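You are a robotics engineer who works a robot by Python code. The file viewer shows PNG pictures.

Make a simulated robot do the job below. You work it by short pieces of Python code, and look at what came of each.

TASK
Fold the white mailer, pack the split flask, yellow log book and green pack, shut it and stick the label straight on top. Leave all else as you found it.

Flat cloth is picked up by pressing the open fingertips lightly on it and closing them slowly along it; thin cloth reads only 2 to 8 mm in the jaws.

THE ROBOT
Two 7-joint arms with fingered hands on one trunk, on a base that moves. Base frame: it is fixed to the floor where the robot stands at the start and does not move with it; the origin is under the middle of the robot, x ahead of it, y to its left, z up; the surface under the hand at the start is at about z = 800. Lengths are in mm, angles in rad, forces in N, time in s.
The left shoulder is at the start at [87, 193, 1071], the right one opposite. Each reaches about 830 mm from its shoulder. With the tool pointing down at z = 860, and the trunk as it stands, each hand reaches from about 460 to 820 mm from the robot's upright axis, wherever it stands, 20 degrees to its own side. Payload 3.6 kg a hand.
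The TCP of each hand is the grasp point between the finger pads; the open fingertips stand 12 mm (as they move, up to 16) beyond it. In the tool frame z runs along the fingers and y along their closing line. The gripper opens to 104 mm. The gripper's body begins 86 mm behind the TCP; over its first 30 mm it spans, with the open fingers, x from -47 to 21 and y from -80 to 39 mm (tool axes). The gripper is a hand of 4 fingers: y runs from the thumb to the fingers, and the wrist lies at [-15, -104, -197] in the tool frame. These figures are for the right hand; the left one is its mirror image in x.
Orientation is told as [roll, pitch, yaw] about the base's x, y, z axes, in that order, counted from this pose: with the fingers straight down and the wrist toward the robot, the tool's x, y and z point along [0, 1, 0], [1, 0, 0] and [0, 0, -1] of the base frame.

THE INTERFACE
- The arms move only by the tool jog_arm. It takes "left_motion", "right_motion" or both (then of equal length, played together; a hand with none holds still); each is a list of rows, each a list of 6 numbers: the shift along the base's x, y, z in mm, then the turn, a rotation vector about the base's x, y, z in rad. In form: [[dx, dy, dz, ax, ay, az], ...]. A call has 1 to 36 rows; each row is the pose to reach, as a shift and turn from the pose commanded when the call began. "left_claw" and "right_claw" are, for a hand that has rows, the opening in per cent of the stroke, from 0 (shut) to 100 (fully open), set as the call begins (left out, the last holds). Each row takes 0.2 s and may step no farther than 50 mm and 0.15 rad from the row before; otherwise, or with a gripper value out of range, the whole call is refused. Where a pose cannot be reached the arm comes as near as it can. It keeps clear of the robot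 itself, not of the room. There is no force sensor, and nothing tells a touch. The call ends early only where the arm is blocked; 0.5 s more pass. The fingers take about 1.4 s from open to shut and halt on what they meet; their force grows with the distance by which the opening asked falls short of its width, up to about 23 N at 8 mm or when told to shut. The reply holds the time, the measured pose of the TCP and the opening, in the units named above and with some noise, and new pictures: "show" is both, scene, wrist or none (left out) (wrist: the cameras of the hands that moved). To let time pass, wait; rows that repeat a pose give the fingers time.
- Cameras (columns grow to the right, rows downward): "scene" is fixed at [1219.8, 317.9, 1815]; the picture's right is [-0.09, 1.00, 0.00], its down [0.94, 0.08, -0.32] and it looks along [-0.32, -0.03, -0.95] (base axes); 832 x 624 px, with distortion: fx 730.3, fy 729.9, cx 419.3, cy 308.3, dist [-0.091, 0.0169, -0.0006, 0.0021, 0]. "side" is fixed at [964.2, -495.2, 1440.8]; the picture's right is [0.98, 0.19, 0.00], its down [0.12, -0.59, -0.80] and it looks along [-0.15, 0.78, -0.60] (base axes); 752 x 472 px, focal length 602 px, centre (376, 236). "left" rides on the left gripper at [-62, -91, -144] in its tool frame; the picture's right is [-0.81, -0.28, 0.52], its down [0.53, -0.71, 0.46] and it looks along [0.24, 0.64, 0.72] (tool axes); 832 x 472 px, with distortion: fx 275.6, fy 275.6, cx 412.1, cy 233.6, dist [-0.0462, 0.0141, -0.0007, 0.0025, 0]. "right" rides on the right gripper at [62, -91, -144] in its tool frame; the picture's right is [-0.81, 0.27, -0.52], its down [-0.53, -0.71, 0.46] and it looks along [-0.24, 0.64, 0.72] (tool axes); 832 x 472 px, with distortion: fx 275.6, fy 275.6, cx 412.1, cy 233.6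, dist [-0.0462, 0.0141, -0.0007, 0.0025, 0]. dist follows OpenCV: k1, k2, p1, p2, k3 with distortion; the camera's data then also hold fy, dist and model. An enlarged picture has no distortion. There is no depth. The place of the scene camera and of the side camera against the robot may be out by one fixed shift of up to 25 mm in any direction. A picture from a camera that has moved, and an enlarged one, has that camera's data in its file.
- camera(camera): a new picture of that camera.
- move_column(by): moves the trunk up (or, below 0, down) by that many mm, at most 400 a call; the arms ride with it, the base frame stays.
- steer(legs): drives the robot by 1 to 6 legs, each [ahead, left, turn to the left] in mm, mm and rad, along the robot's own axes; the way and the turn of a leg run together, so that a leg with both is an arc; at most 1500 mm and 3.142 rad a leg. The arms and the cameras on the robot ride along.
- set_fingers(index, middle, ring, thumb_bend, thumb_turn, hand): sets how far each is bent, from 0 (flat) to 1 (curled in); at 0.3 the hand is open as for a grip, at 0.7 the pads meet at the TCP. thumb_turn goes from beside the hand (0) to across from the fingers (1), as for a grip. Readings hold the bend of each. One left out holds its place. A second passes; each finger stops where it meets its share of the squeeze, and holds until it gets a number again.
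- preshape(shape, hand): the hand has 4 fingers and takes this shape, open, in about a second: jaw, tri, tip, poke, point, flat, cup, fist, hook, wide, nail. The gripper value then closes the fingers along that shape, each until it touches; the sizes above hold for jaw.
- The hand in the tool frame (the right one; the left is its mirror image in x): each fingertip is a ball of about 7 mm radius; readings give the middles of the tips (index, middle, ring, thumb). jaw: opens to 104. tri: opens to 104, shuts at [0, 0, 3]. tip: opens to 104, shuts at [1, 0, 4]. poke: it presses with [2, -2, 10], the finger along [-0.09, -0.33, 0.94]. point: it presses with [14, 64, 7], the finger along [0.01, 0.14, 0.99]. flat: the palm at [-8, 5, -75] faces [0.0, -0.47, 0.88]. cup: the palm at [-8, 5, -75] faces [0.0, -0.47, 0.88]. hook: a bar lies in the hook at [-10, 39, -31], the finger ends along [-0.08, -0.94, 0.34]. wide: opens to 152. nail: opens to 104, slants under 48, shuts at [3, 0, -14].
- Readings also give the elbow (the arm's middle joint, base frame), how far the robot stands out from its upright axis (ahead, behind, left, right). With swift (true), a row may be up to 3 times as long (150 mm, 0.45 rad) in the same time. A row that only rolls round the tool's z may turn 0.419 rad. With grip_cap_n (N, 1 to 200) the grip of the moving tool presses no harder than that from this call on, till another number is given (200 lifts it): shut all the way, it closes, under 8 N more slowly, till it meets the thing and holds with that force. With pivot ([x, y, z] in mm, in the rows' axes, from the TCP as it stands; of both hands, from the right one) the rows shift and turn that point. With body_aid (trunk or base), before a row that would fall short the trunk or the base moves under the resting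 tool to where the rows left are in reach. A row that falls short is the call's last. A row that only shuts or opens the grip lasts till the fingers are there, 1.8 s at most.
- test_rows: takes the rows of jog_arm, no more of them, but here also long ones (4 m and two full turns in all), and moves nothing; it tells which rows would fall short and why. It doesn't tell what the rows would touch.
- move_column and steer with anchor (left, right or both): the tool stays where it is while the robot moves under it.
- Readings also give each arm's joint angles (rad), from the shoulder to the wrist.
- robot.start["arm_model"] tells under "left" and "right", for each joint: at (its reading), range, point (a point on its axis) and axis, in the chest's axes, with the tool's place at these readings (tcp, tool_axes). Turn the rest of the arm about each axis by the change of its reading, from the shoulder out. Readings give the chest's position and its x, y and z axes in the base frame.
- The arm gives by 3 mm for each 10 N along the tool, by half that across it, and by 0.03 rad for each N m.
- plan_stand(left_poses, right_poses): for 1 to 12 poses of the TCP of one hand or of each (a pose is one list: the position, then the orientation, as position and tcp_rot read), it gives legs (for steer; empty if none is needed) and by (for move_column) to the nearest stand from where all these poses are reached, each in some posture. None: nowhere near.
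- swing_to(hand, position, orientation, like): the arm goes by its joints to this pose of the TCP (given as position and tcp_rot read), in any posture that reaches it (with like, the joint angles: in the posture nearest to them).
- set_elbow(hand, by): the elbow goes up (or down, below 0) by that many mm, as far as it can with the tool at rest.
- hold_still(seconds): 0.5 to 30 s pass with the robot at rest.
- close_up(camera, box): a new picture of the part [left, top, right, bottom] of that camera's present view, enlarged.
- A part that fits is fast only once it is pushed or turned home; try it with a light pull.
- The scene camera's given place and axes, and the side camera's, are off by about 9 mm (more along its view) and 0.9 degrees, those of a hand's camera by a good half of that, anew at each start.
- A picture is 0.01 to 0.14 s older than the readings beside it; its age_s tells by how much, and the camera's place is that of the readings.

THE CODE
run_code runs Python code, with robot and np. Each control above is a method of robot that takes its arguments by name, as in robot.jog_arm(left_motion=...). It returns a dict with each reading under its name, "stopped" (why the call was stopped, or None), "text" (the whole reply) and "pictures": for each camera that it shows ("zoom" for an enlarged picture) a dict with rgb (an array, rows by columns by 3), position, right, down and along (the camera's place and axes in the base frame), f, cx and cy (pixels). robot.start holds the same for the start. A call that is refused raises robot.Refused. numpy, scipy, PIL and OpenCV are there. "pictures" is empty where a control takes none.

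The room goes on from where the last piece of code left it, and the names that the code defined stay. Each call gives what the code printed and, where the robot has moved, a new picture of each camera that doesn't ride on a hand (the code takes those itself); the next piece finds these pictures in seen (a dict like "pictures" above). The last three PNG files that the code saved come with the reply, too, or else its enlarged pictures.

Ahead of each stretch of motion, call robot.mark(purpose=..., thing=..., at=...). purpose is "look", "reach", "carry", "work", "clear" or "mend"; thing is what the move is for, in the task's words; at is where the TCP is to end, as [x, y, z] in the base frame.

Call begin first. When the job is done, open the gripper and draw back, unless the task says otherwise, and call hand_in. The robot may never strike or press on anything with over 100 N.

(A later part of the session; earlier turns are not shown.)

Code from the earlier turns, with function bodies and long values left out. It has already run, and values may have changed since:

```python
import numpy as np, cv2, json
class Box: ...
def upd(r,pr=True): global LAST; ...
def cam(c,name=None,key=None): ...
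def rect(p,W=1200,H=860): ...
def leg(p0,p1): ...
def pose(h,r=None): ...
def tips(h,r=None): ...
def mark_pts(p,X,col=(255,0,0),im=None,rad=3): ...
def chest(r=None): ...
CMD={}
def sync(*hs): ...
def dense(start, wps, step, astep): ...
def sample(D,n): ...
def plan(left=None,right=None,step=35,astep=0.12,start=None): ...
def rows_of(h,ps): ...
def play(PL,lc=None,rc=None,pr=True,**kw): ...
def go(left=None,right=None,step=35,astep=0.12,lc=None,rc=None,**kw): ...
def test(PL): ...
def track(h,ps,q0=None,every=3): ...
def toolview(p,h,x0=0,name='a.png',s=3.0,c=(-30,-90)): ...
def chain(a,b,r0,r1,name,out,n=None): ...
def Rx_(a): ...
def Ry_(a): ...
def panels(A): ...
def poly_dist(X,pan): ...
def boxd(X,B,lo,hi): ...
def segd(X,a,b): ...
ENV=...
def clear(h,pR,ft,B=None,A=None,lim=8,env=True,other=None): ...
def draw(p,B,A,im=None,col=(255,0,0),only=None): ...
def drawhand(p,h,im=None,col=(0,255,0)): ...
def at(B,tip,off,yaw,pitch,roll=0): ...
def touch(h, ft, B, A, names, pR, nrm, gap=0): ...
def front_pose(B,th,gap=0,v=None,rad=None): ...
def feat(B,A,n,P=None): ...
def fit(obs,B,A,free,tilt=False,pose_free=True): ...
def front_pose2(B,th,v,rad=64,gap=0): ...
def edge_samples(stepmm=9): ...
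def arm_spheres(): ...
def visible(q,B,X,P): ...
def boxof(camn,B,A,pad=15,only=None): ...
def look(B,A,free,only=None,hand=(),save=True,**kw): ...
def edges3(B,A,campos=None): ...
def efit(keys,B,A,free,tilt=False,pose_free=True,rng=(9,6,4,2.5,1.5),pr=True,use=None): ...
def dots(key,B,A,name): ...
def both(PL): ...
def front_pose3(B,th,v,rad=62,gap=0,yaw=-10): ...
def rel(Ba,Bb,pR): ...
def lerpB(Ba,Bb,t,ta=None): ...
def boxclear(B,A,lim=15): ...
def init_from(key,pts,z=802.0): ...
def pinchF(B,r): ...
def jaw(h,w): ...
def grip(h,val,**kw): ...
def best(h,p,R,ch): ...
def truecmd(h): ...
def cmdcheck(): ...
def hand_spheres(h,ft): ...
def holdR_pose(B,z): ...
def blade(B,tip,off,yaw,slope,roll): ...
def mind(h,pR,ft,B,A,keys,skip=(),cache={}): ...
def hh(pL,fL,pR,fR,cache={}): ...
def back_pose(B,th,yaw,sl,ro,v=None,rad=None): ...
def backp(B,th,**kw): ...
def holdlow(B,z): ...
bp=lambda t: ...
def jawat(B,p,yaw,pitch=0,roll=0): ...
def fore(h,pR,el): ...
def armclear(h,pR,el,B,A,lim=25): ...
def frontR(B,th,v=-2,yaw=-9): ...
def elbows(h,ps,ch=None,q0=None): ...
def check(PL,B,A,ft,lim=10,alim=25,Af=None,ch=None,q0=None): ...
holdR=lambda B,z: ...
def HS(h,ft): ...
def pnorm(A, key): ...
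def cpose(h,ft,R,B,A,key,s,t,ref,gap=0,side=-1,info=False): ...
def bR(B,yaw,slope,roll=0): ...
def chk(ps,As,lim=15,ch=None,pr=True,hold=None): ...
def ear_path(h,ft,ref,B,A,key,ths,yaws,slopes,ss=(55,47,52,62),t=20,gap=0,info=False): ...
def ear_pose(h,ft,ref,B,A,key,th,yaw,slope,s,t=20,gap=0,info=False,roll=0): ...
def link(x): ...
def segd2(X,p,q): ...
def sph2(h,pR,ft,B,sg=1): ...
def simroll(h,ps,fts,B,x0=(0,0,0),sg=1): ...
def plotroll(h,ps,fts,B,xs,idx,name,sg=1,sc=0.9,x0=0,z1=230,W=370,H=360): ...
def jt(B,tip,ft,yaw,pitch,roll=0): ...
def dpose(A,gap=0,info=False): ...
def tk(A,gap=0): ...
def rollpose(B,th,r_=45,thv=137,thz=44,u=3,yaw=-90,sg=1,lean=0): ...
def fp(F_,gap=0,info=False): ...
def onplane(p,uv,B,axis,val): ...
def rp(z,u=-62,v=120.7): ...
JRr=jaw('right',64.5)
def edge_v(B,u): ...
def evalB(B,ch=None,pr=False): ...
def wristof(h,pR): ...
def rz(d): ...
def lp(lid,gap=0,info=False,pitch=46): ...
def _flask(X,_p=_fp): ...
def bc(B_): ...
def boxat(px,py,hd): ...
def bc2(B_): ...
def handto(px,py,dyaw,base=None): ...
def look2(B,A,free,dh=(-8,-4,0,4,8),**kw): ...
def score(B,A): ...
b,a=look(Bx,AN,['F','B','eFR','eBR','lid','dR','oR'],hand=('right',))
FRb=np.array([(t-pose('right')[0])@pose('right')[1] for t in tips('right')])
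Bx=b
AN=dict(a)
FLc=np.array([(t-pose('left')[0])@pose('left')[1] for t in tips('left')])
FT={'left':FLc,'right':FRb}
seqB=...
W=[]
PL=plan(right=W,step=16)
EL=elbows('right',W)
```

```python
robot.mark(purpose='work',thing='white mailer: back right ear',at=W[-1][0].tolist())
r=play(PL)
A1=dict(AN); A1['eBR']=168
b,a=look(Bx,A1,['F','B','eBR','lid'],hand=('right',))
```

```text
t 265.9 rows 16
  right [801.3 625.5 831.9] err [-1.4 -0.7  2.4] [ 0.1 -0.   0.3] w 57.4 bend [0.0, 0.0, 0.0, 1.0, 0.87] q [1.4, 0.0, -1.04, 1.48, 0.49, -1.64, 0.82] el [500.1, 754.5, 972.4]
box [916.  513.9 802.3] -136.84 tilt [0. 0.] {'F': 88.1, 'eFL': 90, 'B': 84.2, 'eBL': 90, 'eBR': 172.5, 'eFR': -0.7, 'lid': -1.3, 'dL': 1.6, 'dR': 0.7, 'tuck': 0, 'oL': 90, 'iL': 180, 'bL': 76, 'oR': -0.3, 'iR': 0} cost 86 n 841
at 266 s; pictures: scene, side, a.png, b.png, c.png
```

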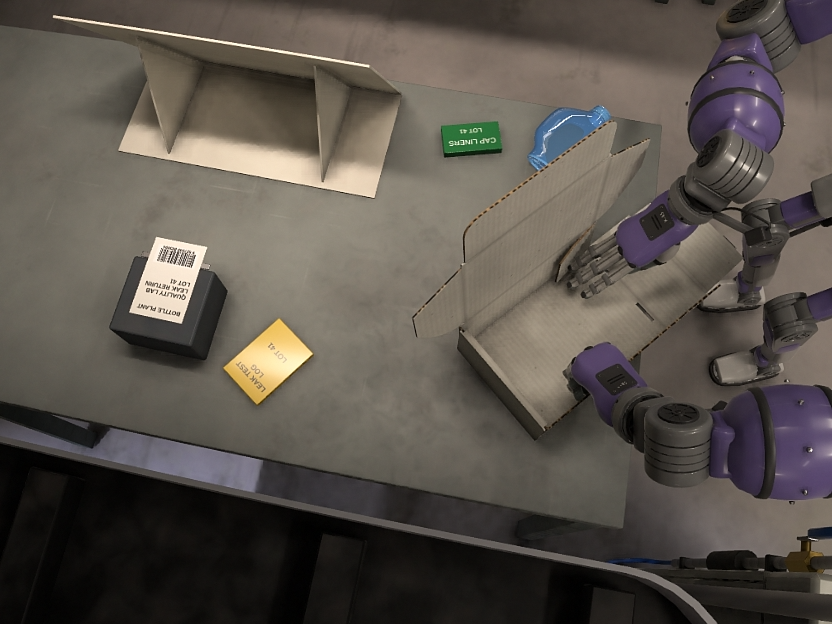

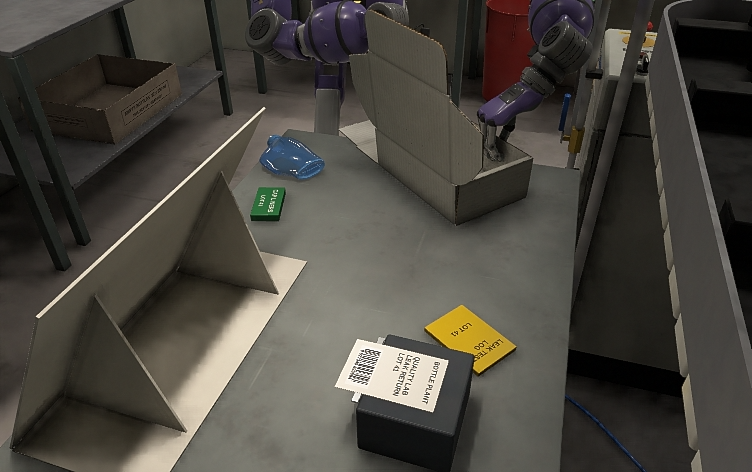

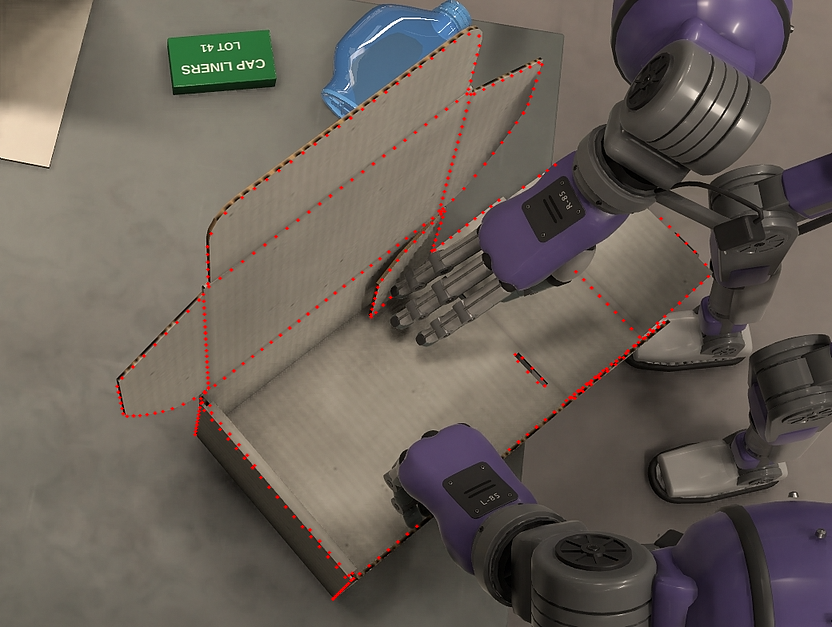

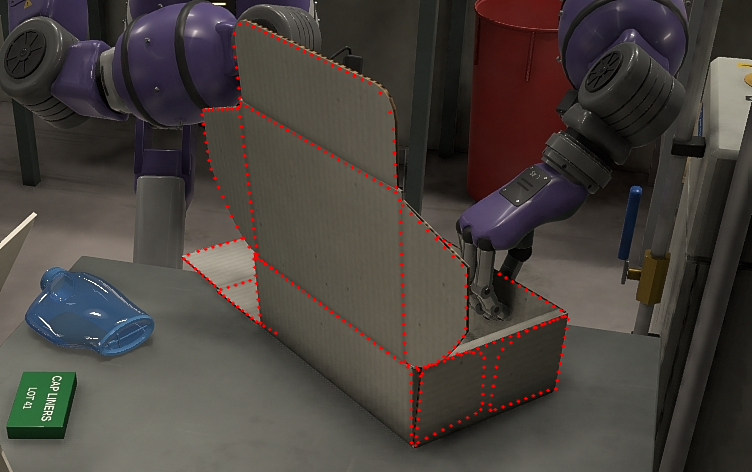

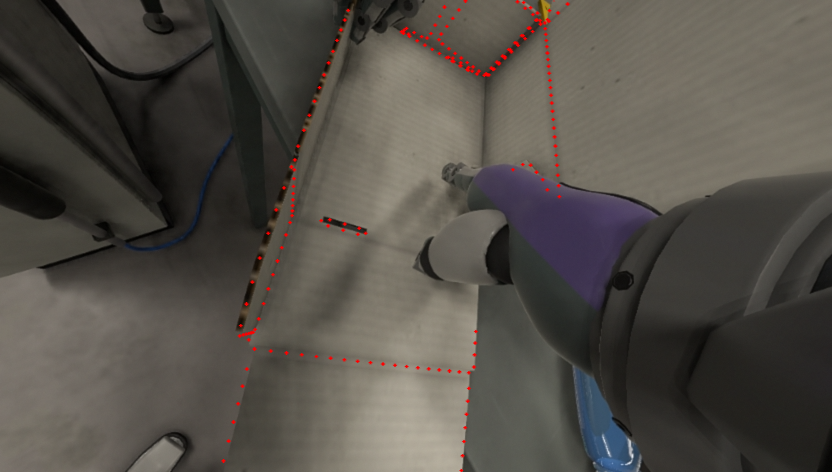

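```python
Bx=b; AN.update({k:a[k] for k in ('F','B','lid')})
rel_=[(152,78,50,64),(135,82,50,60),(115,86,50,56),(95,90,50,54),(80,92,49,52)]
W1=[ear_pose('right',FRb,FRb[1],Bx,AN,'eBR',th,yw,sl,s)[0]+(12,) for th,yw,sl,s in rel_]
AN['eBR']=90
seqF=[(0,90,50,55),(45,93,50,47),(75,93,50,52),(95,96,50,54),(115,100,50,56),(135,105,50,60),(152,110,50,64),(163,114,50,66),(172,117,50,68)]
WF=[]
for th,yw,sl,s in seqF:
    tt=30 if th==0 else 22 if th==45 else 20
    p,A_=ear_pose('right',FRb,FRb[1],Bx,AN,'eFR',th,yw,sl,s,t=tt,info=True)
    WF.append(p); print(th,clear('right',p,FRb,Bx,A_,lim=15,other=(pose('left'),FLc)))
W2=[blade(Bx,[10,-158,45],FRb[1],91,49,0)+(30,),blade(Bx,[-35,-185,92],FRb[1],90,49,0)+(35,),blade(Bx,[-85,-192,100],FRb[1],90,49,0)+(35,),blade(Bx,[-122,-190,92],FRb[1],90,50,0)+(35,),blade(Bx,[-130,-180,55],FRb[1],90,50,0)+(30,)]
PL=plan(right=W1+W2); print(len(PL['right']))
EL=check(PL,Bx,AN,FT,lim=10); test(PL)
EL=elbows('right',WF)
for w,e in zip(WF,EL): print(e[0],np.round(e[1],2),round(e[2],1),armclear('right',w,e[0],Bx,AN,30))
```

```text
eFR 0 x 31 ring2 s,t 75.0 48.0 ref [-113.  -177.5   27.4]
0 eFR:ring2 0
    eFR 45 x 19 ring_tip s,t 67.0 27.0 ref [ -61.7 -168.9   21.2]
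45 eFR:ring_tip -0; oR:middle_tip 14
    eFR 75 x 9 middle_tip s,t 52.0 20.0 ref [ -33.7 -144.2   20.1]
75 eFR:middle_tip -0; oR:middle_tip 13
    eFR 95 x 9 middle_tip s,t 54.0 20.0 ref [ -27.2 -126.3   20.3]
95 base:middle_tip 13; eFR:middle_tip 0; eBR:ring_tip 7; oR:middle_tip 13
    eFR 115 x 9 middle_tip s,t 56.0 20.0 ref [ -27.4 -106.5   20.3]
115 base:middle_tip 13; eFR:middle_tip 0; eBR:ring2 2
    eFR 135 x 14 index_tip s,t 38.0 29.0 ref [-29.1 -90.3  20.3]
135 base:middle_tip 13; eFR:index_tip 0; eBR:ring1 -1
    eFR 152 x 19 index_tip s,t 43.0 29.0 ref [-34.9 -74.9  20.1]
152 base:middle_tip 13; eFR:index_tip 0; eBR:ring1 1
    eFR 163 x 21 index_tip s,t 47.0 29.0 ref [-41.9 -65.6  19.8]
163 base:middle_tip 13; F:index_tip 13; eFR:index_tip -0; eBR:ring1 9
    eFR 172 x 23 index_tip s,t 50.0 29.0 ref [-49.1 -58.4  19.6]
172 base:middle_tip 13; F:index_tip 7; eFR:index_tip -0
15
0 R eBR:ring1 -8  
1 R eBR:middle1 -10  
2 R eBR:ring2 -9  
3 R eBR:ring2 -9  
4 R eBR:middle2 -9  
5 R eBR:middle_tip -8 (middle2 2)  
6 R eBR:middle_tip 1  
every row is in reach
right fingertips at the last pose, as now bent (base frame): [[900.0, 755.0, 864.0], [890.0, 732.0, 859.0], [870.0, 724.0, 864.0], [843.0, 800.0, 872.0]]
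[499.4 774.  950.8] [ 1.3  0.  -1.3  1.9  0.5 -1.8  1. ] 0.0 
[457.  774.9 940.1] [ 1.3  0.1 -1.2  2.   0.6 -1.7  0.8] 0.0 
[453.3 773.6 941.1] [ 1.3  0.1 -1.1  1.9  0.6 -1.7  0.7] 0.0 
[457.2 771.7 943.5] [ 1.3  0.1 -1.1  1.8  0.6 -1.7  0.6] 0.0 
[466.6 768.9 948. ] [ 1.3  0.1 -1.   1.7  0.6 -1.6  0.4] 0.0 
[474.5 765.2 953.9] [ 1.3  0.1 -1.   1.6  0.7 -1.6  0.3] 0.0 
[485.6 761.1 961.5] [ 1.4  0.  -1.   1.5  0.7 -1.5  0.2] 0.0 
[494.3 758.3 967.9] [ 1.4  0.  -1.   1.4  0.7 -1.5  0.1] 0.0 
[502.7 756.3 973.6] [ 1.4 -0.  -1.   1.4  0.8 -1.5 -0. ] 0.0
at 266 s; pictures: scene, side
```

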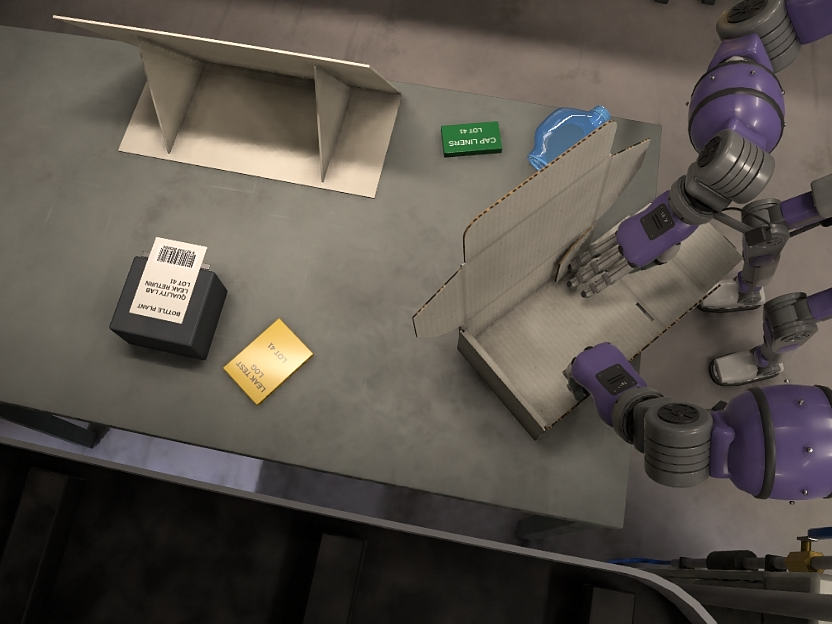

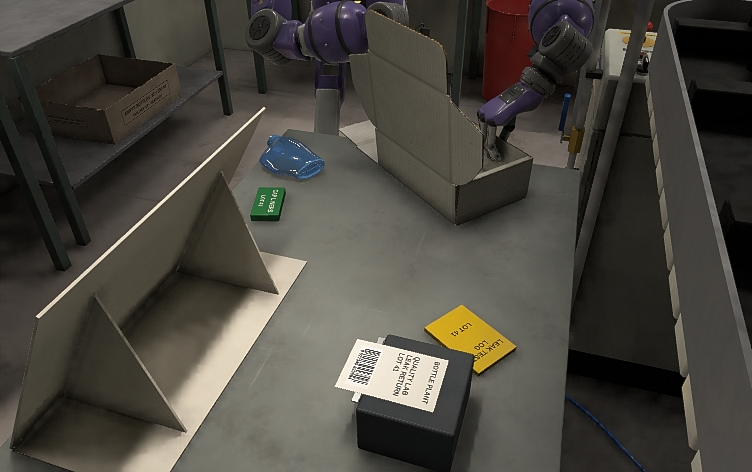

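```python
robot.mark(purpose='reach',thing='white mailer: front right ear',at=PL['right'][-1][0].tolist())
r=play(PL)
b,a=look(Bx,AN,['F','B','eBR','eFR','lid'],hand=('right',))
print(b.b(tips('right')[1]))
```

```text
t 269.9 rows 15
  right [822.8 819.1 864. ] err [ 0.9 -1.   1.1] [-0.2  0.2 -0. ] w 58.0 bend [0.0, 0.0, 0.0, 1.0, 0.87] q [1.69, -0.03, -1.54, 1.95, 0.82, -1.66, 1.31] el [523.1, 721.3, 1037.2]
box [916.2 512.9 802.3] -136.39 tilt [0. 0.] {'F': 87.8, 'eFL': 90, 'B': 84.5, 'eBL': 90, 'eBR': 89.2, 'eFR': -2.5, 'lid': -1.6, 'dL': 1.6, 'dR': 0.7, 'tuck': 0, 'oL': 90, 'iL': 180, 'bL': 76, 'oR': -0.3, 'iR': 0} cost 110 n 867
[-131.7 -176.4   57.4]
at 270 s; pictures: scene, side, a.png, b.png, c.png
```

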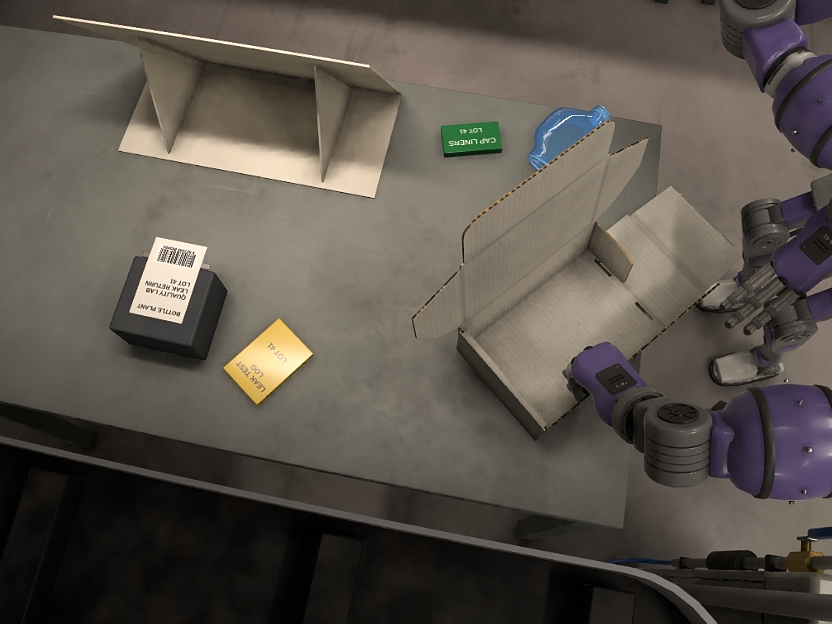

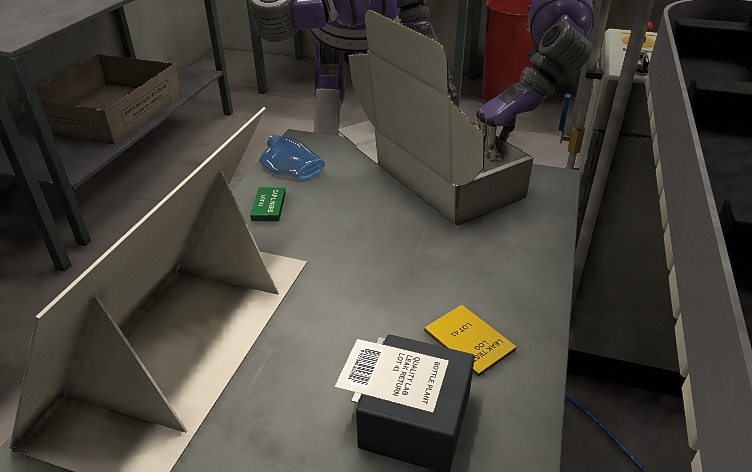

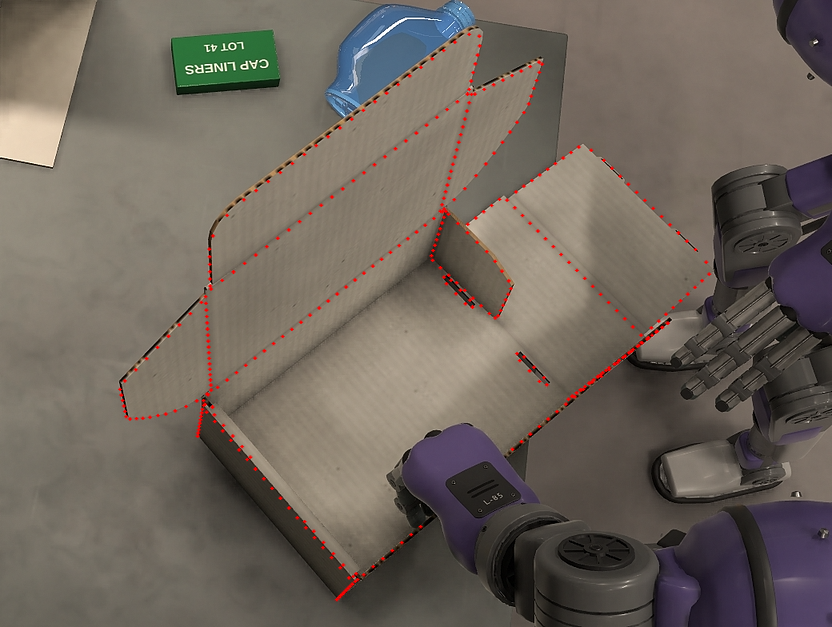

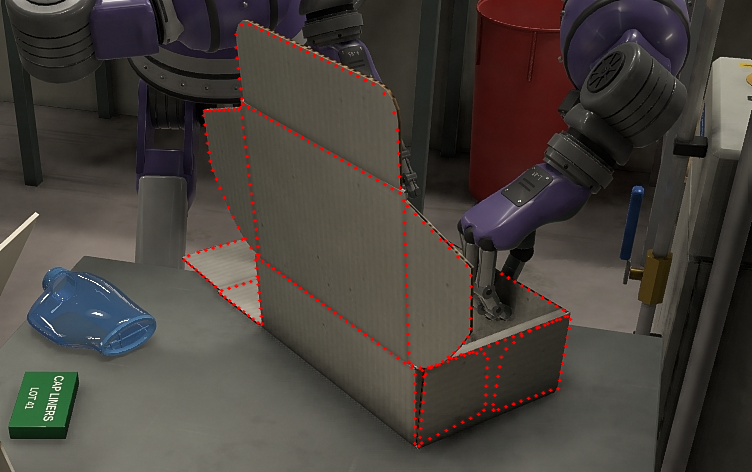

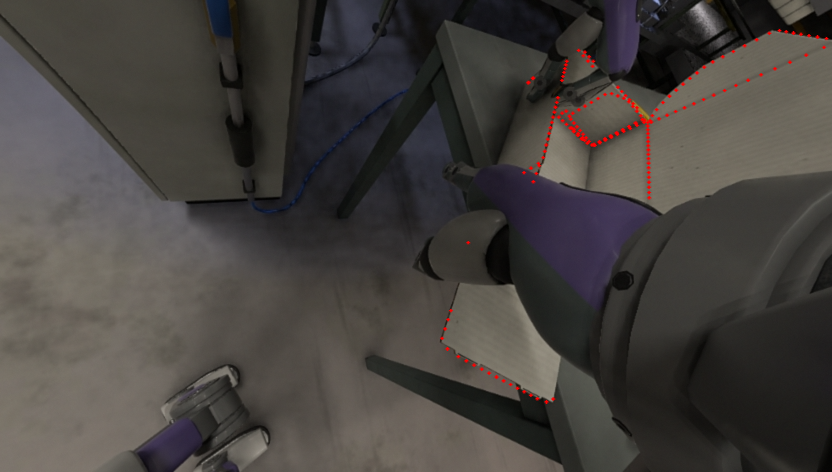

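```python
Bx=b; AN.update({k:a[k] for k in ('F','B','lid','eBR')})
WF=[]
for th,yw,sl,s in seqF:
    tt=32 if th==0 else 23 if th==45 else 21
    p,A_=ear_pose('right',FRb,FRb[1],Bx,AN,'eFR',th,yw,sl,s,t=tt); WF.append(p)
PL=plan(right=WF,step=16); 
robot.mark(purpose='work',thing='white mailer: front right ear',at=WF[-1][0].tolist())
r=play(PL)
A1=dict(AN); A1['eFR']=170
b,a=look(Bx,A1,['F','B','eBR','eFR','lid'],hand=('right',))
```

```text
t 273.6 rows 15
  right [814.2 635.7 828.4] err [ 0.7  0.5 -0.3] [ 0.1 -0.1 -0.1] w 52.4 bend [0.04, 0.0, 0.0, 1.0, 0.87] q [1.76, 0.11, -1.49, 1.38, 1.17, -1.16, 0.23] el [476.8, 702.7, 1062.3]
box [916.4 514.3 802.3] -137.06 tilt [0. 0.] {'F': 87.7, 'eFL': 90, 'B': 84.1, 'eBL': 90, 'eBR': 89.4, 'eFR': 167.8, 'lid': -1.2, 'dL': 1.6, 'dR': 0.7, 'tuck': 0, 'oL': 90, 'iL': 180, 'bL': 76, 'oR': -0.3, 'iR': 0} cost 89 n 835
at 274 s; pictures: scene, side, a.png, b.png, c.png
```

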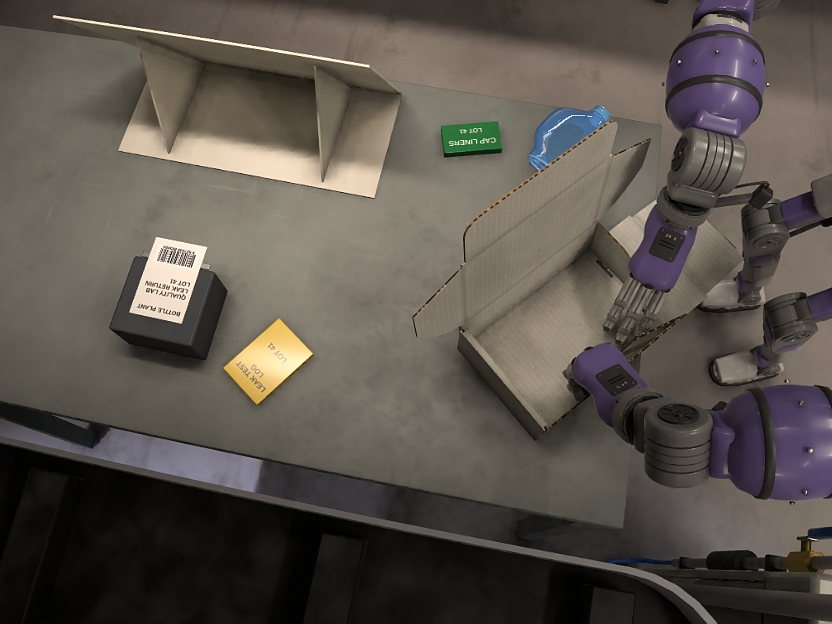

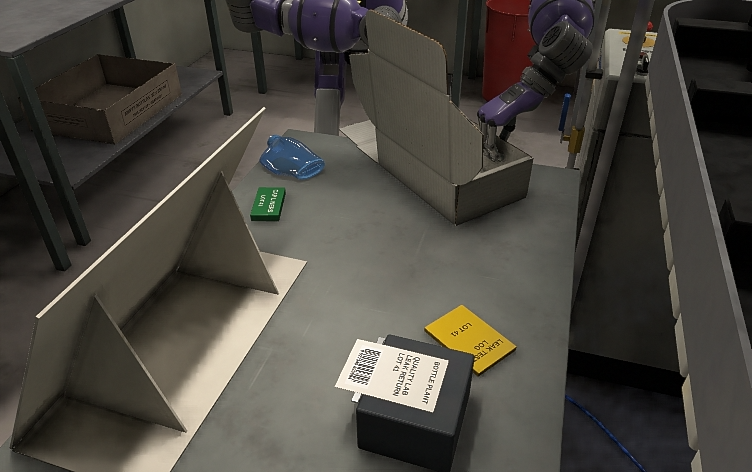

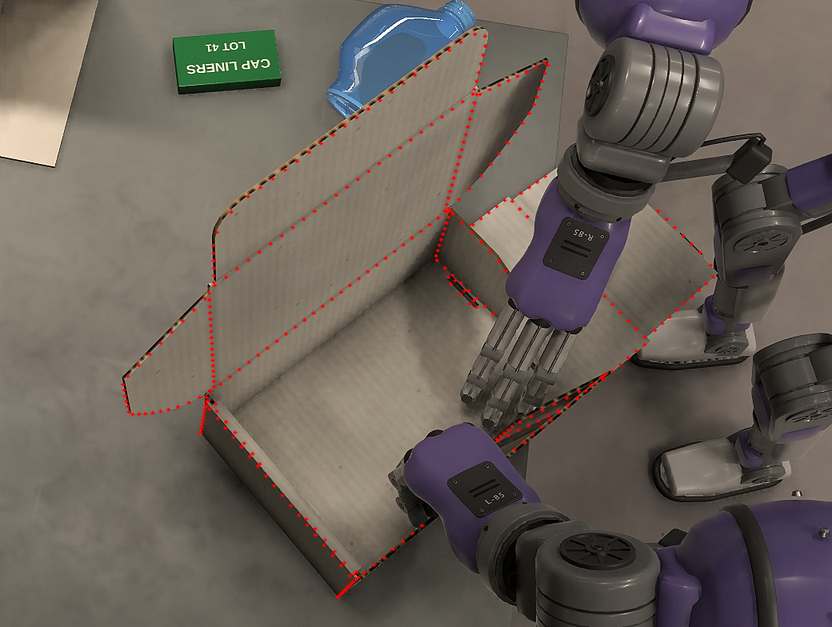

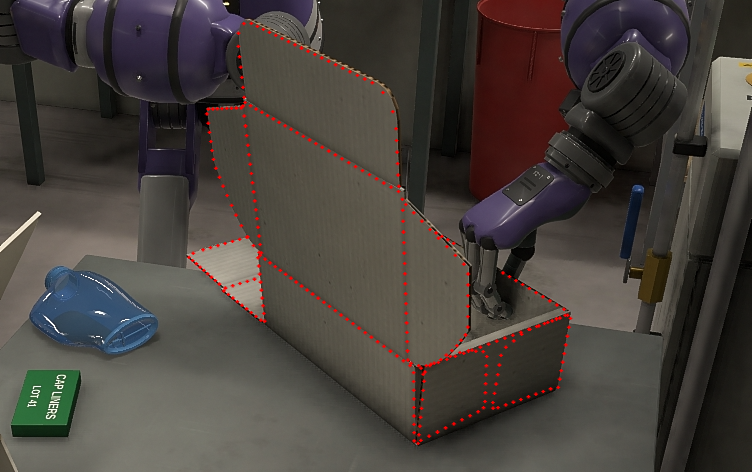

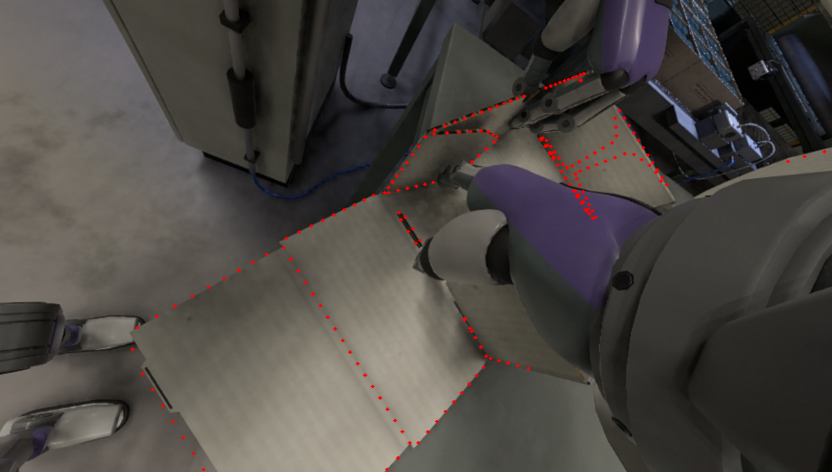

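```python
print(r['text'][:1500])
Bx=b; AN.update({k:a[k] for k in ('F','B','lid','eBR')}); AN['eFR']=86
rel_=[(152,110,50,64),(135,105,50,60),(115,100,50,56),(95,96,50,54),(78,94,50,52)]
W1=[ear_pose('right',FRb,FRb[1],Bx,AN,'eFR',th,yw,sl,s,t=21)[0]+(12,) for th,yw,sl,s in rel_]
W1+=[blade(Bx,[-50,-165,42],FRb[1],97,48,0)+(28,),blade(Bx,[-95,-180,55],FRb[1],102,45,0)+(35,)]
PL1=plan(right=W1)
J=JRr; print(J)
def und(y1,y2):
    return [at(Bx,[-150,-232,20],J[1],y1,48),at(Bx,[-150,-230,-72],J[1],y1,48),at(Bx,[-70,-228,-78],J[1],y1,48),at(Bx,[-25,-226,-70],J[1],y2,48),at(Bx,[-20,-215,-20],J[1],(y2+90)/2,48),at(Bx,[-10,-195,15],J[1],92,48)]
for y1,y2 in((90,90),(105,100),(115,105)):
    PL2=plan(right=und(y1,y2),start={'right':PL1['right'][-1]},step=40)
    print(y1,y2,len(PL2['right'])); test({'right':PL1['right']+PL2['right']})
```

```text
time: 273.6
left_position: [991.1, 550.3, 850.0]
left_tcp_rot: [0.0, -0.034, -2.613]
left_gripper_width: 0.1
left_shape: jaw
left_bend: [0.7, 0.71, 0.73, 0.69, 1.0]
left_fingertips: [[-5.9, 2.1, 5.1], [12.2, 0.2, 3.9], [25.9, -4.2, -3.3], [-0.7, -9.8, 2.7]]
left_joint angles: [1.843, 0.791, -1.518, 0.906, 2.182, -1.126, -1.321]
left_elbow: [1049.7, 870.4, 1099.3]
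right_position: [814.2, 635.7, 828.4]
right_tcp_rot: [0.003, 0.243, -0.34]
right_gripper_width: 52.4
right_shape: fingers
right_bend: [0.04, 0.0, 0.0, 1.0, 0.87]
right_fingertips: [[11.4, 92.1, -20.3], [-11.1, 108.9, -21.5], [-31.5, 97.9, -23.8], [1.1, 26.1, -15.0]]
right_joint angles: [1.765, 0.112, -1.494, 1.382, 1.169, -1.157, 0.229]
right_elbow: [476.8, 702.7, 1062.3]
right joints allow a turn about the tool's z of: [1.745, -1.047]
trunk travel left (down, up): [-388.0, 148.0]
robot x, y, heading: [609.3, 1105.2, -1.393]
stands out: [666.0, 262.0, 492.0, 260.0]
chest position: [617.1, 1052.4, 1165.1]
chest axes: [[0.1536, -0.8601, -0.4865], [0.9845, 0.1756, 0.0003], [0.0852, -0.479, 0.8737]]
[[  6.   39.2   4. ]
 [-11.   39.2   4.5]
 [-27.5  40.2   0. ]
 [  0.  -40.2   2.7]]
90 90 17
every row is in reach
right fingertips at the last pose, as now bent (base frame): [[820.0, 668.0, 871.0], [811.0, 645.0, 884.0], [790.0, 636.0, 881.0], [784.0, 689.0, 821.0]]
105 100 17
every row is in reach
right fingertips at the last pose, as now bent (base frame): [[820.0, 668.0, 871.0], [811.0, 645.0, 884.0], [790.0, 636.0, 881.0], [784.0, 689.0, 821.0]]
115 105 17
every row is in reach
right fingertips at the last pose, as now bent (base frame): [[820.0, 668.0, 871.0], [811.0, 645.0, 884.0], [790.0, 636.0, 881.0], [784.0, 689.0, 821.0]]
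at 274 s; pictures: scene, side
```

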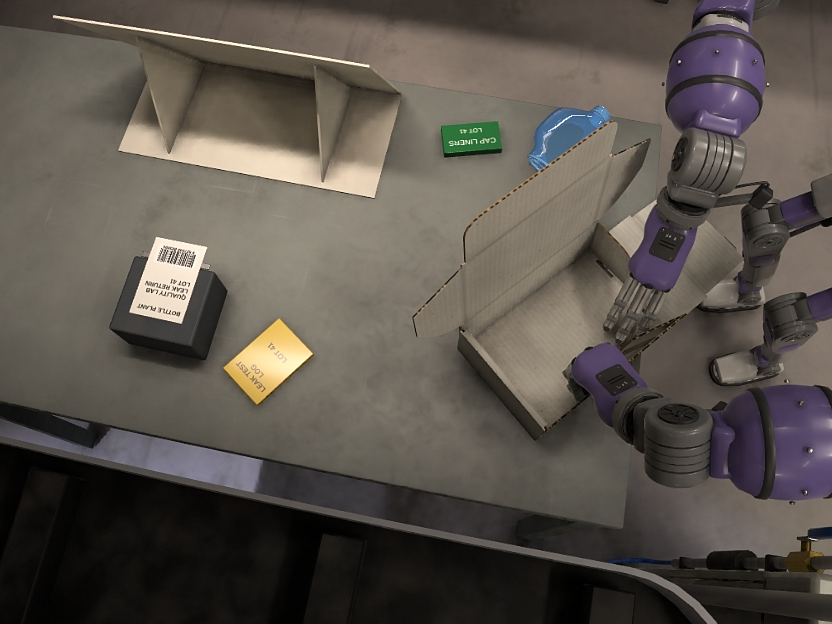

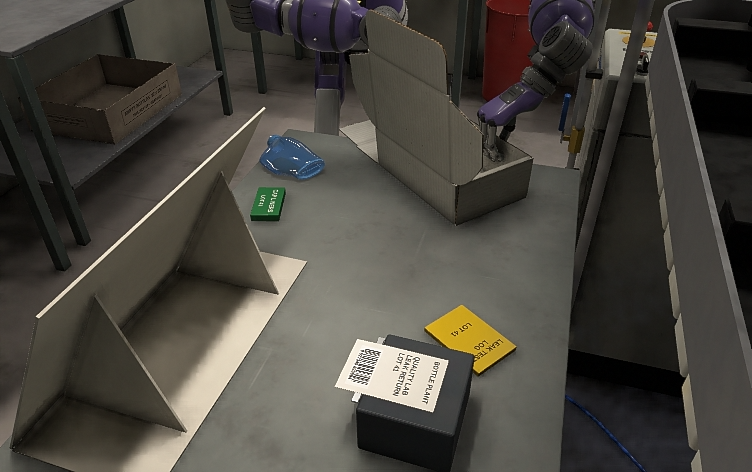

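```python
FT2={'left':FLc,'right':JRr}
EL=check(PL1,Bx,AN,FT,lim=10)
for y1,y2 in((90,90),(100,97)):
    PL2=plan(right=und(y1,y2),start={'right':PL1['right'][-1]},step=40)
    print('---',y1); 
    EL=elbows('right',PL1['right']+PL2['right'])[len(PL1['right']):]
    for i,(p,e) in enumerate(zip(PL2['right'],EL)):
        print(i,Bx.b(p[0]+p[1]@JRr[1]).round(),clear('right',p,JRr,Bx,AN,lim=25),'|',armclear('right',p,e[0],Bx,AN,40),'| el',e[0].round(),np.round(e[1],2),'wr',wristof('right',p).round() if True else '')
```

```text
0 R eFR:index1 -6; eBR:ring1 9  
1 R eFR:index1 -10; eBR:ring1 2  
2 R eFR:middle1 -10; eBR:ring1 -1  
3 R eFR:index2 -9; eBR:ring1 0  
4 R eFR:index2 -9; eBR:ring2 2  
5 R eFR:middle2 -8; eBR:ring3 3  
6 R eFR:middle_tip -8 (middle2 2); eBR:ring_tip 6  
7 R eFR:middle_tip 1  
--- 90
0 [ -88. -244.   39.]  |  | el [ 442.  711. 1037.] [ 1.7  0.2 -1.6  2.1  0.6 -1.4  1.2] wr [ 705.  831. 1049.]
1 [ -96. -241.   37.]  |  | el [ 442.  718. 1022.] [ 1.6  0.2 -1.7  2.2  0.4 -1.4  1.2] wr [ 698.  852. 1030.]
2 [-104. -238.   35.]  |  | el [ 442.  727. 1004.] [ 1.6  0.2 -1.7  2.2  0.2 -1.4  1.3] wr [ 693.  871. 1010.]
3 [-112. -236.   33.]  |  | el [442. 739. 985.] [ 1.5  0.2 -1.8  2.2  0.  -1.4  1.4] wr [689. 890. 987.]
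4 [-120. -234.   30.]  |  | el [443. 752. 965.] [ 1.4  0.2 -1.8  2.2 -0.2 -1.4  1.4] wr [687. 908. 962.]
5 [-128. -233.   28.]  |  | el [443. 768. 947.] [ 1.4  0.2 -1.9  2.1 -0.4 -1.4  1.4] wr [687. 924. 935.]
6 [-135. -232.   26.]  |  | el [445. 784. 930.] [ 1.3  0.2 -1.9  2.  -0.6 -1.4  1.5] wr [689. 939. 906.]
7 [-143. -232.   23.]  |  | el [449. 801. 915.] [ 1.2  0.1 -2.   1.9 -0.8 -1.4  1.6] wr [693. 953. 877.]
8 [-150. -232.   15.]  |  | el [454. 818. 902.] [ 1.2  0.1 -2.   1.8 -0.9 -1.4  1.7] wr [698. 963. 845.]
9 [-150. -231.  -24.]  |  | el [456. 831. 894.] [ 1.1  0.1 -2.   1.7 -1.  -1.4  1.8] wr [699. 963. 807.]
10 [-150. -230.  -62.]  |  | el [461. 845. 885.] [ 1.1  0.1 -2.   1.5 -1.1 -1.3  1.9] wr [699. 962. 769.]
11 [-122. -229.  -74.]  |  | el [444. 837. 889.] [ 1.1  0.1 -2.   1.5 -1.1 -1.3  1.9] wr [679. 942. 757.]
12 [ -84. -228.  -77.] iR:palm 18 |  | el [420. 822. 899.] [ 1.1  0.2 -2.   1.6 -1.1 -1.3  2. ] wr [652. 916. 754.]
13 [ -46. -227.  -74.] iR:palm 14 |  | el [395. 807. 912.] [ 1.2  0.3 -2.   1.6 -1.1 -1.2  2. ] wr [625. 889. 757.]
14 [ -23. -222.  -54.] oR:middle2 22; bR:middle1 17; iR:palm -5 |  | el [377. 793. 928.] [ 1.3  0.4 -2.   1.7 -1.1 -1.2  2. ] wr [612. 870. 777.]
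15 [ -19. -213.  -17.] oR:middle2 -4; bR:middle2 -7; iR:index2 -8; table:ring_tip 24 |  | el [371. 776. 946.] [ 1.3  0.4 -2.   1.8 -1.  -1.2  2. ] wr [614. 860. 814.]
16 [ -10. -195.   15.] oR:middle_tip 8; bR:index_tip 13; iR:thumb1 -11; table:ring_tip 18 |  | el [365. 756. 971.] [ 1.4  0.4 -2.   1.9 -0.9 -1.2  1.9] wr [615. 835. 846.]
--- 100
0 [ -89. -244.   38.]  |  | el [ 438.  712. 1036.] [ 1.7  0.2 -1.6  2.1  0.6 -1.4  1.1] wr [ 703.  828. 1048.]
1 [ -97. -241.   36.]  |  | el [ 432.  719. 1019.] [ 1.6  0.2 -1.7  2.2  0.4 -1.4  1.2] wr [ 693.  845. 1030.]
2 [-105. -238.   34.]  |  | el [ 427.  729. 1001.] [ 1.6  0.3 -1.7  2.2  0.2 -1.4  1.2] wr [ 685.  861. 1009.]
3 [-113. -236.   32.]  |  | el [422. 741. 982.] [ 1.5  0.3 -1.8  2.2  0.  -1.3  1.3] wr [678. 876. 986.]
4 [-121. -235.   30.]  |  | el [416. 755. 963.] [ 1.4  0.3 -1.8  2.2 -0.2 -1.3  1.3] wr [672. 890. 960.]
5 [-129. -233.   28.]  |  | el [412. 770. 945.] [ 1.4  0.3 -1.8  2.1 -0.4 -1.2  1.4] wr [669. 903. 933.]
6 [-136. -232.   25.]  |  | el [408. 786. 928.] [ 1.3  0.3 -1.9  2.1 -0.6 -1.2  1.4] wr [667. 914. 905.]
7 [-144. -232.   22.]  |  | el [408. 803. 914.] [ 1.2  0.3 -1.9  2.  -0.8 -1.1  1.5] wr [668. 924. 875.]
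8 [-150. -232.   12.]  |  | el [410. 818. 902.] [ 1.1  0.3 -1.9  1.9 -1.  -1.1  1.7] wr [670. 931. 843.]
9 [-150. -231.  -25.]  |  | el [413. 830. 893.] [ 1.1  0.2 -1.9  1.8 -1.1 -1.1  1.8] wr [670. 930. 805.]
10 [-150. -230.  -63.]  |  | el [420. 844. 885.] [ 1.1  0.2 -1.9  1.6 -1.2 -1.   1.9] wr [671. 930. 768.]
11 [-121. -229.  -74.] iR:palm 18 |  | el [404. 836. 890.] [ 1.1  0.3 -1.9  1.6 -1.2 -1.   2. ] wr [651. 910. 757.]
12 [ -84. -228.  -77.] iR:palm 18 |  | el [381. 825. 901.] [ 1.1  0.3 -1.9  1.6 -1.3 -1.   2.1] wr [624. 883. 754.]
13 [ -46. -227.  -74.] iR:palm 14 |  | el [360. 817. 912.] [ 1.1  0.4 -1.9  1.6 -1.3 -1.   2.1] wr [601. 862. 757.]
14 [ -23. -222.  -53.] oR:middle2 22; bR:middle1 17; iR:palm -6 |  | el [348. 808. 923.] [ 1.2  0.5 -1.9  1.7 -1.2 -1.   2. ] wr [595. 852. 778.]
15 [ -19. -213.  -17.] oR:middle2 -4; bR:middle2 -6; iR:index2 -8; table:ring_tip 23 |  | el [346. 797. 933.] [ 1.2  0.5 -1.9  1.8 -1.1 -1.   1.9] wr [605. 850. 814.]
16 [ -10. -195.   15.] oR:middle_tip 8; bR:index_tip 13; iR:thumb1 -11; table:ring_tip 18 |  | el [349. 781. 948.] [ 1.3  0.5 -1.9  1.9 -1.  -1.1  1.9] wr [615. 835. 846.]
at 274 s; pictures: none, as the robot has not moved
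```

```python
W1=[ear_pose('right',FRb,FRb[1],Bx,AN,'eFR',th,yw,sl,s-2,t=21)[0]+(12,) for th,yw,sl,s in rel_]
W1+=[blade(Bx,[-50,-165,42],FRb[1],97,48,0)+(28,),blade(Bx,[-95,-180,55],FRb[1],102,45,0)+(35,)]
PL1=plan(right=W1)
W2=[at(Bx,[-150,-232,20],J[1],96,48),at(Bx,[-148,-230,-70],J[1],96,48),at(Bx,[-75,-228,-78],J[1],96,48),at(Bx,[-28,-226,-74],J[1],94,48)]
robot.mark(purpose='reach',thing='white mailer: right side flap',at=W2[-1][0].tolist())
r=play(PL1,pr=False)
if not r['stopped']:
    r=go(right=W2,step=40,rc=62)
b,a=look(Bx,AN,['F','B','eBR','eFR','lid','oR'],hand=('right',))
print(b.b(tips('right')[1]))
```

```text
t 279.7 rows 14
  right [774.3 729.1 699.7] err [ 5.5  2.1 -2.4] [ 0.  -0.   0.4] w 63.3 bend [0.45, 0.45, 0.45, 0.46, 0.99] q [1.24, 0.36, -2.05, 1.61, -1.16, -1.13, 2.13] el [380.8, 794.8, 923.2]
box [916.2 513.7 802.3] -137.18 tilt [0. 0.] {'F': 86.3, 'eFL': 90, 'B': 84.2, 'eBL': 90, 'eBR': 86.9, 'eFR': 89.0, 'lid': -0.7, 'dL': 1.6, 'dR': 0.7, 'tuck': 0, 'oL': 90, 'iL': 180, 'bL': 76, 'oR': 0.0, 'iR': 0} cost 111 n 861
[ -34.  -223.4  -75.7]
at 280 s; pictures: scene, side, a.png, b.png, c.png
```

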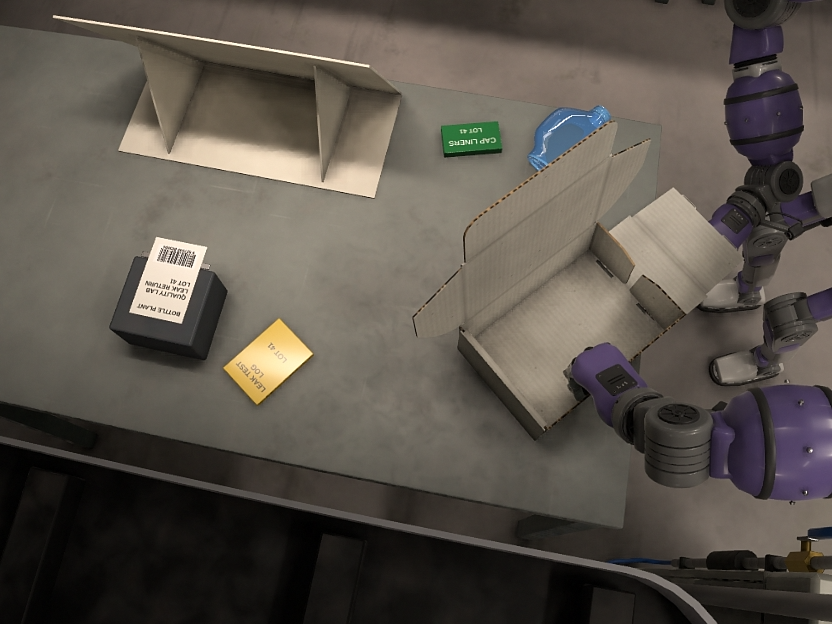

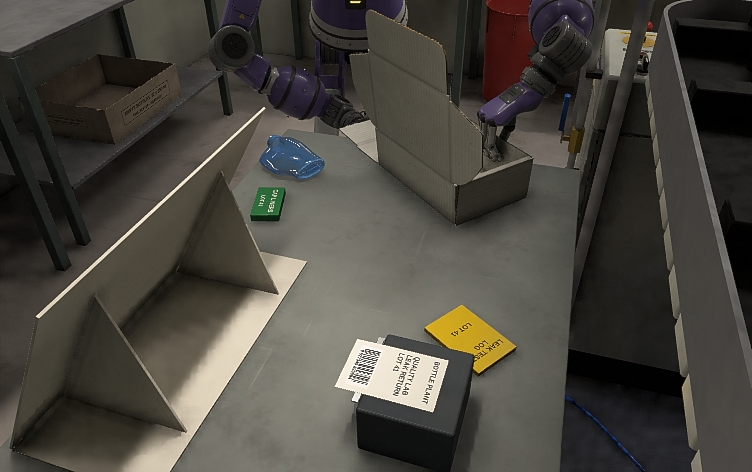

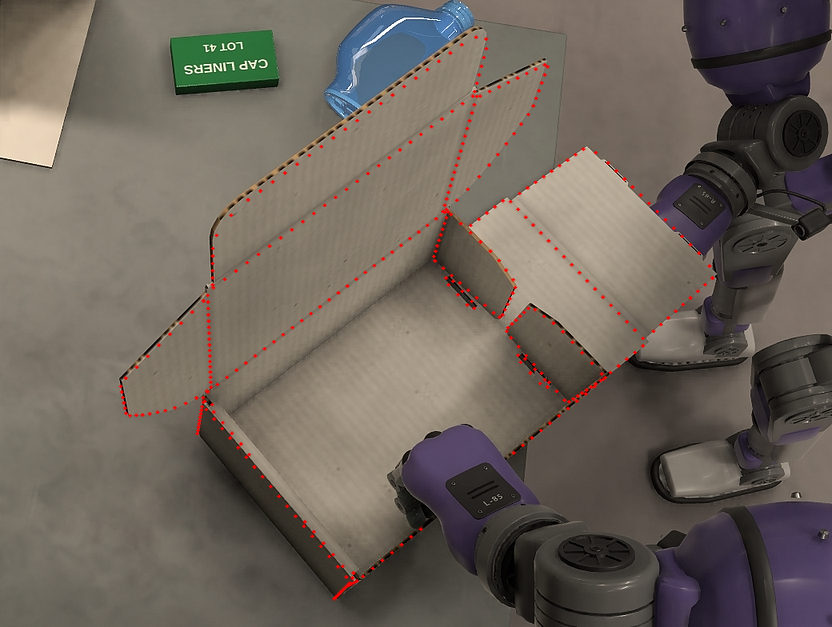

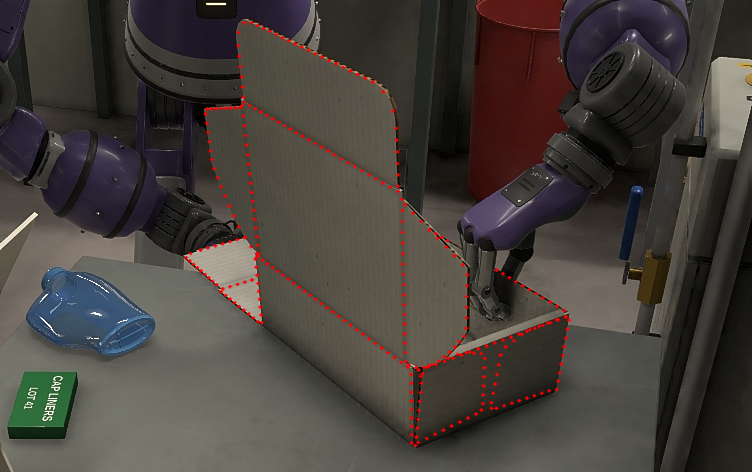

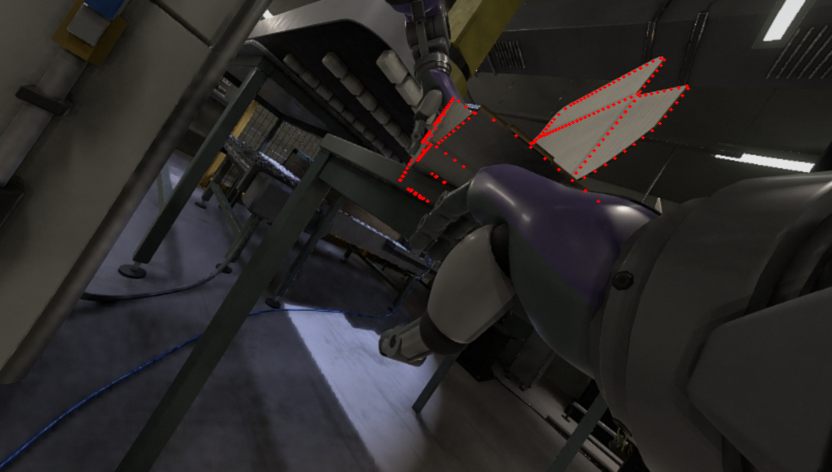

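```python
print([j['range'] for j in robot.start['arm_model']['right']['joints']] if 'joints' in robot.start['arm_model']['right'] else robot.start['arm_model']['right'].keys())
rr=robot.camera(camera='right'); print(rr['text'][:900])
```

```text
dict_keys(['at', 'range', 'point', 'axis', 'slides', 'tcp', 'tool_axes'])
taken
at 280 s; pictures: none, as the robot has not moved
```

```python
print(robot.start['arm_model']['right']['range']); cmdcheck()
print(rr['pictures']['right']['position'], CMD['right'][0]+CMD['right'][1]@np.array([62,-91,-144]), pose('right')[0]+pose('right')[1]@np.array([62,-91,-144]))
Bx=b; AN.update({k:a[k] for k in ('F','B','lid','eBR','eFR')})
seq=[(-20,215,-20,48,92),(-10,195,15,48,90),(-3,175,45,47,90),(0,150,85,46,90),(0,130,120,45,90),(0,114,128,44.5,90),(0,98,129,44,90),(0,83,115,42,90),(0,80,97,40,90)]
WR=[at(Bx,[u,-v,z],J[1],yw,pt) for u,v,z,pt,yw in seq]
PL=plan(right=WR[:7],step=20); test(PL)
PLa=plan(right=WR,step=8); xs=simroll('right',PLa['right'],[J]*len(PLa['right']),Bx,sg=-1)
for i in range(0,len(xs),3): print(i,Bx.b(PLa['right'][i][0]+PLa['right'][i][1]@J[1]).round(),xs[i][0].round(),xs[i][1])
EL=elbows('right',PL['right'])
for i,(p,e) in enumerate(zip(PL['right'],EL)):
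    print(i,clear('right',p,JRr,None,None,lim=25,other=(pose('left'),FLc)),'|',armclear('right',p,e[0],Bx,AN,40),np.round(e[1],2))
```

```text
[[-1.15192, 2.96706], [-0.40143, 2.56563], [-2.56563, 2.56563], [0.03491, 2.51327], [-2.86234, 2.86234], [-2.00713, 2.00713], [-3.00197, 3.00197]]
left true-mine [-0.4  0.5  0.4]
right true-mine [1.1 0.7 0.4]
[693.5 887.5 728.2] [688.4 887.  730.9] [692.8 888.4 728.4]
every row is in reach
right fingertips at the last pose, as now bent (base frame): [[863.0, 598.0, 932.0], [851.0, 586.0, 933.0], [836.0, 576.0, 936.0], [819.0, 636.0, 878.0]]
0 [ -27. -225.  -66.] [0. 0. 0.] [('palm', 8.0), ('palm', 8.0)]
3 [ -23. -220.  -43.] [6. 0. 0.] [('middle1', -0.0), ('middle1', 0.7)]
6 [ -20. -215.  -20.] [16.  0.  0.] [('middle2', -0.0), ('middle1', -0.0)]
9 [ -14. -204.   -0.] [28.  0.  0.] [('middle2', -0.0), ('middle1', -0.0)]
12 [  -9. -192.   19.] [41.  0.  0.] [('middle2', 0.0), ('middle1', 0.0)]
15 [  -4. -179.   39.] [54.  0.  0.] [('middle3', -0.0), ('middle2', -0.0)]
18 [  -2. -167.   58.] [68.  0.  0.] [('middle3', 0.0), ('middle2', 0.0)]
21 [  -1. -154.   78.] [79.  0.  0.] [('middle3', -0.0), ('middle2', -0.0)]
24 [   0. -142.   99.] [84.  8.  1.] [('middle3', 0.0), ('middle2', 0.0)]
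27 [   0. -131.  119.] [88. 10.  4.] [('middle_tip', 0.0), ('index_tip', 0.4)]
30 [   0. -109.  128.] [67. 40. 35.] [('thumb_tip', 0.0), ('middle_tip', 0.0)]
33 [  0. -88. 120.] [80. 39. 35.] [('thumb_tip', -0.0), ('middle_tip', 0.0)]
36 [  0. -80.  97.] [82. 51. 44.] [('thumb_tip', -0.0), ('middle_tip', 0.0)]
0  |  [ 1.3  0.4 -2.   1.7 -1.1 -1.1  2.1]
1  |  [ 1.3  0.4 -2.   1.8 -1.1 -1.2  2. ]
2 table:ring_tip 23 |  [ 1.4  0.4 -2.   1.8 -1.  -1.2  2. ]
3 table:ring_tip 15 |  [ 1.4  0.4 -2.   1.9 -0.9 -1.2  1.9]
4 table:ring_tip 19 |  [ 1.4  0.4 -2.   1.9 -0.9 -1.2  1.9]
5  |  [ 1.5  0.4 -2.   1.9 -0.8 -1.2  1.9]
6  |  [ 1.5  0.4 -2.   2.  -0.8 -1.2  1.9]
7  |  [ 1.6  0.4 -2.   2.  -0.7 -1.2  1.9]
8  |  [ 1.6  0.4 -2.   2.  -0.6 -1.2  1.8]
9  |  [ 1.7  0.4 -1.9  2.  -0.5 -1.2  1.8]
10  |  [ 1.8  0.4 -1.9  2.  -0.5 -1.2  1.8]
11  |  [ 1.8  0.3 -1.9  2.  -0.4 -1.2  1.8]
12  |  [ 1.8  0.3 -1.9  1.9 -0.3 -1.1  1.8]
at 280 s; pictures: scene, side
```

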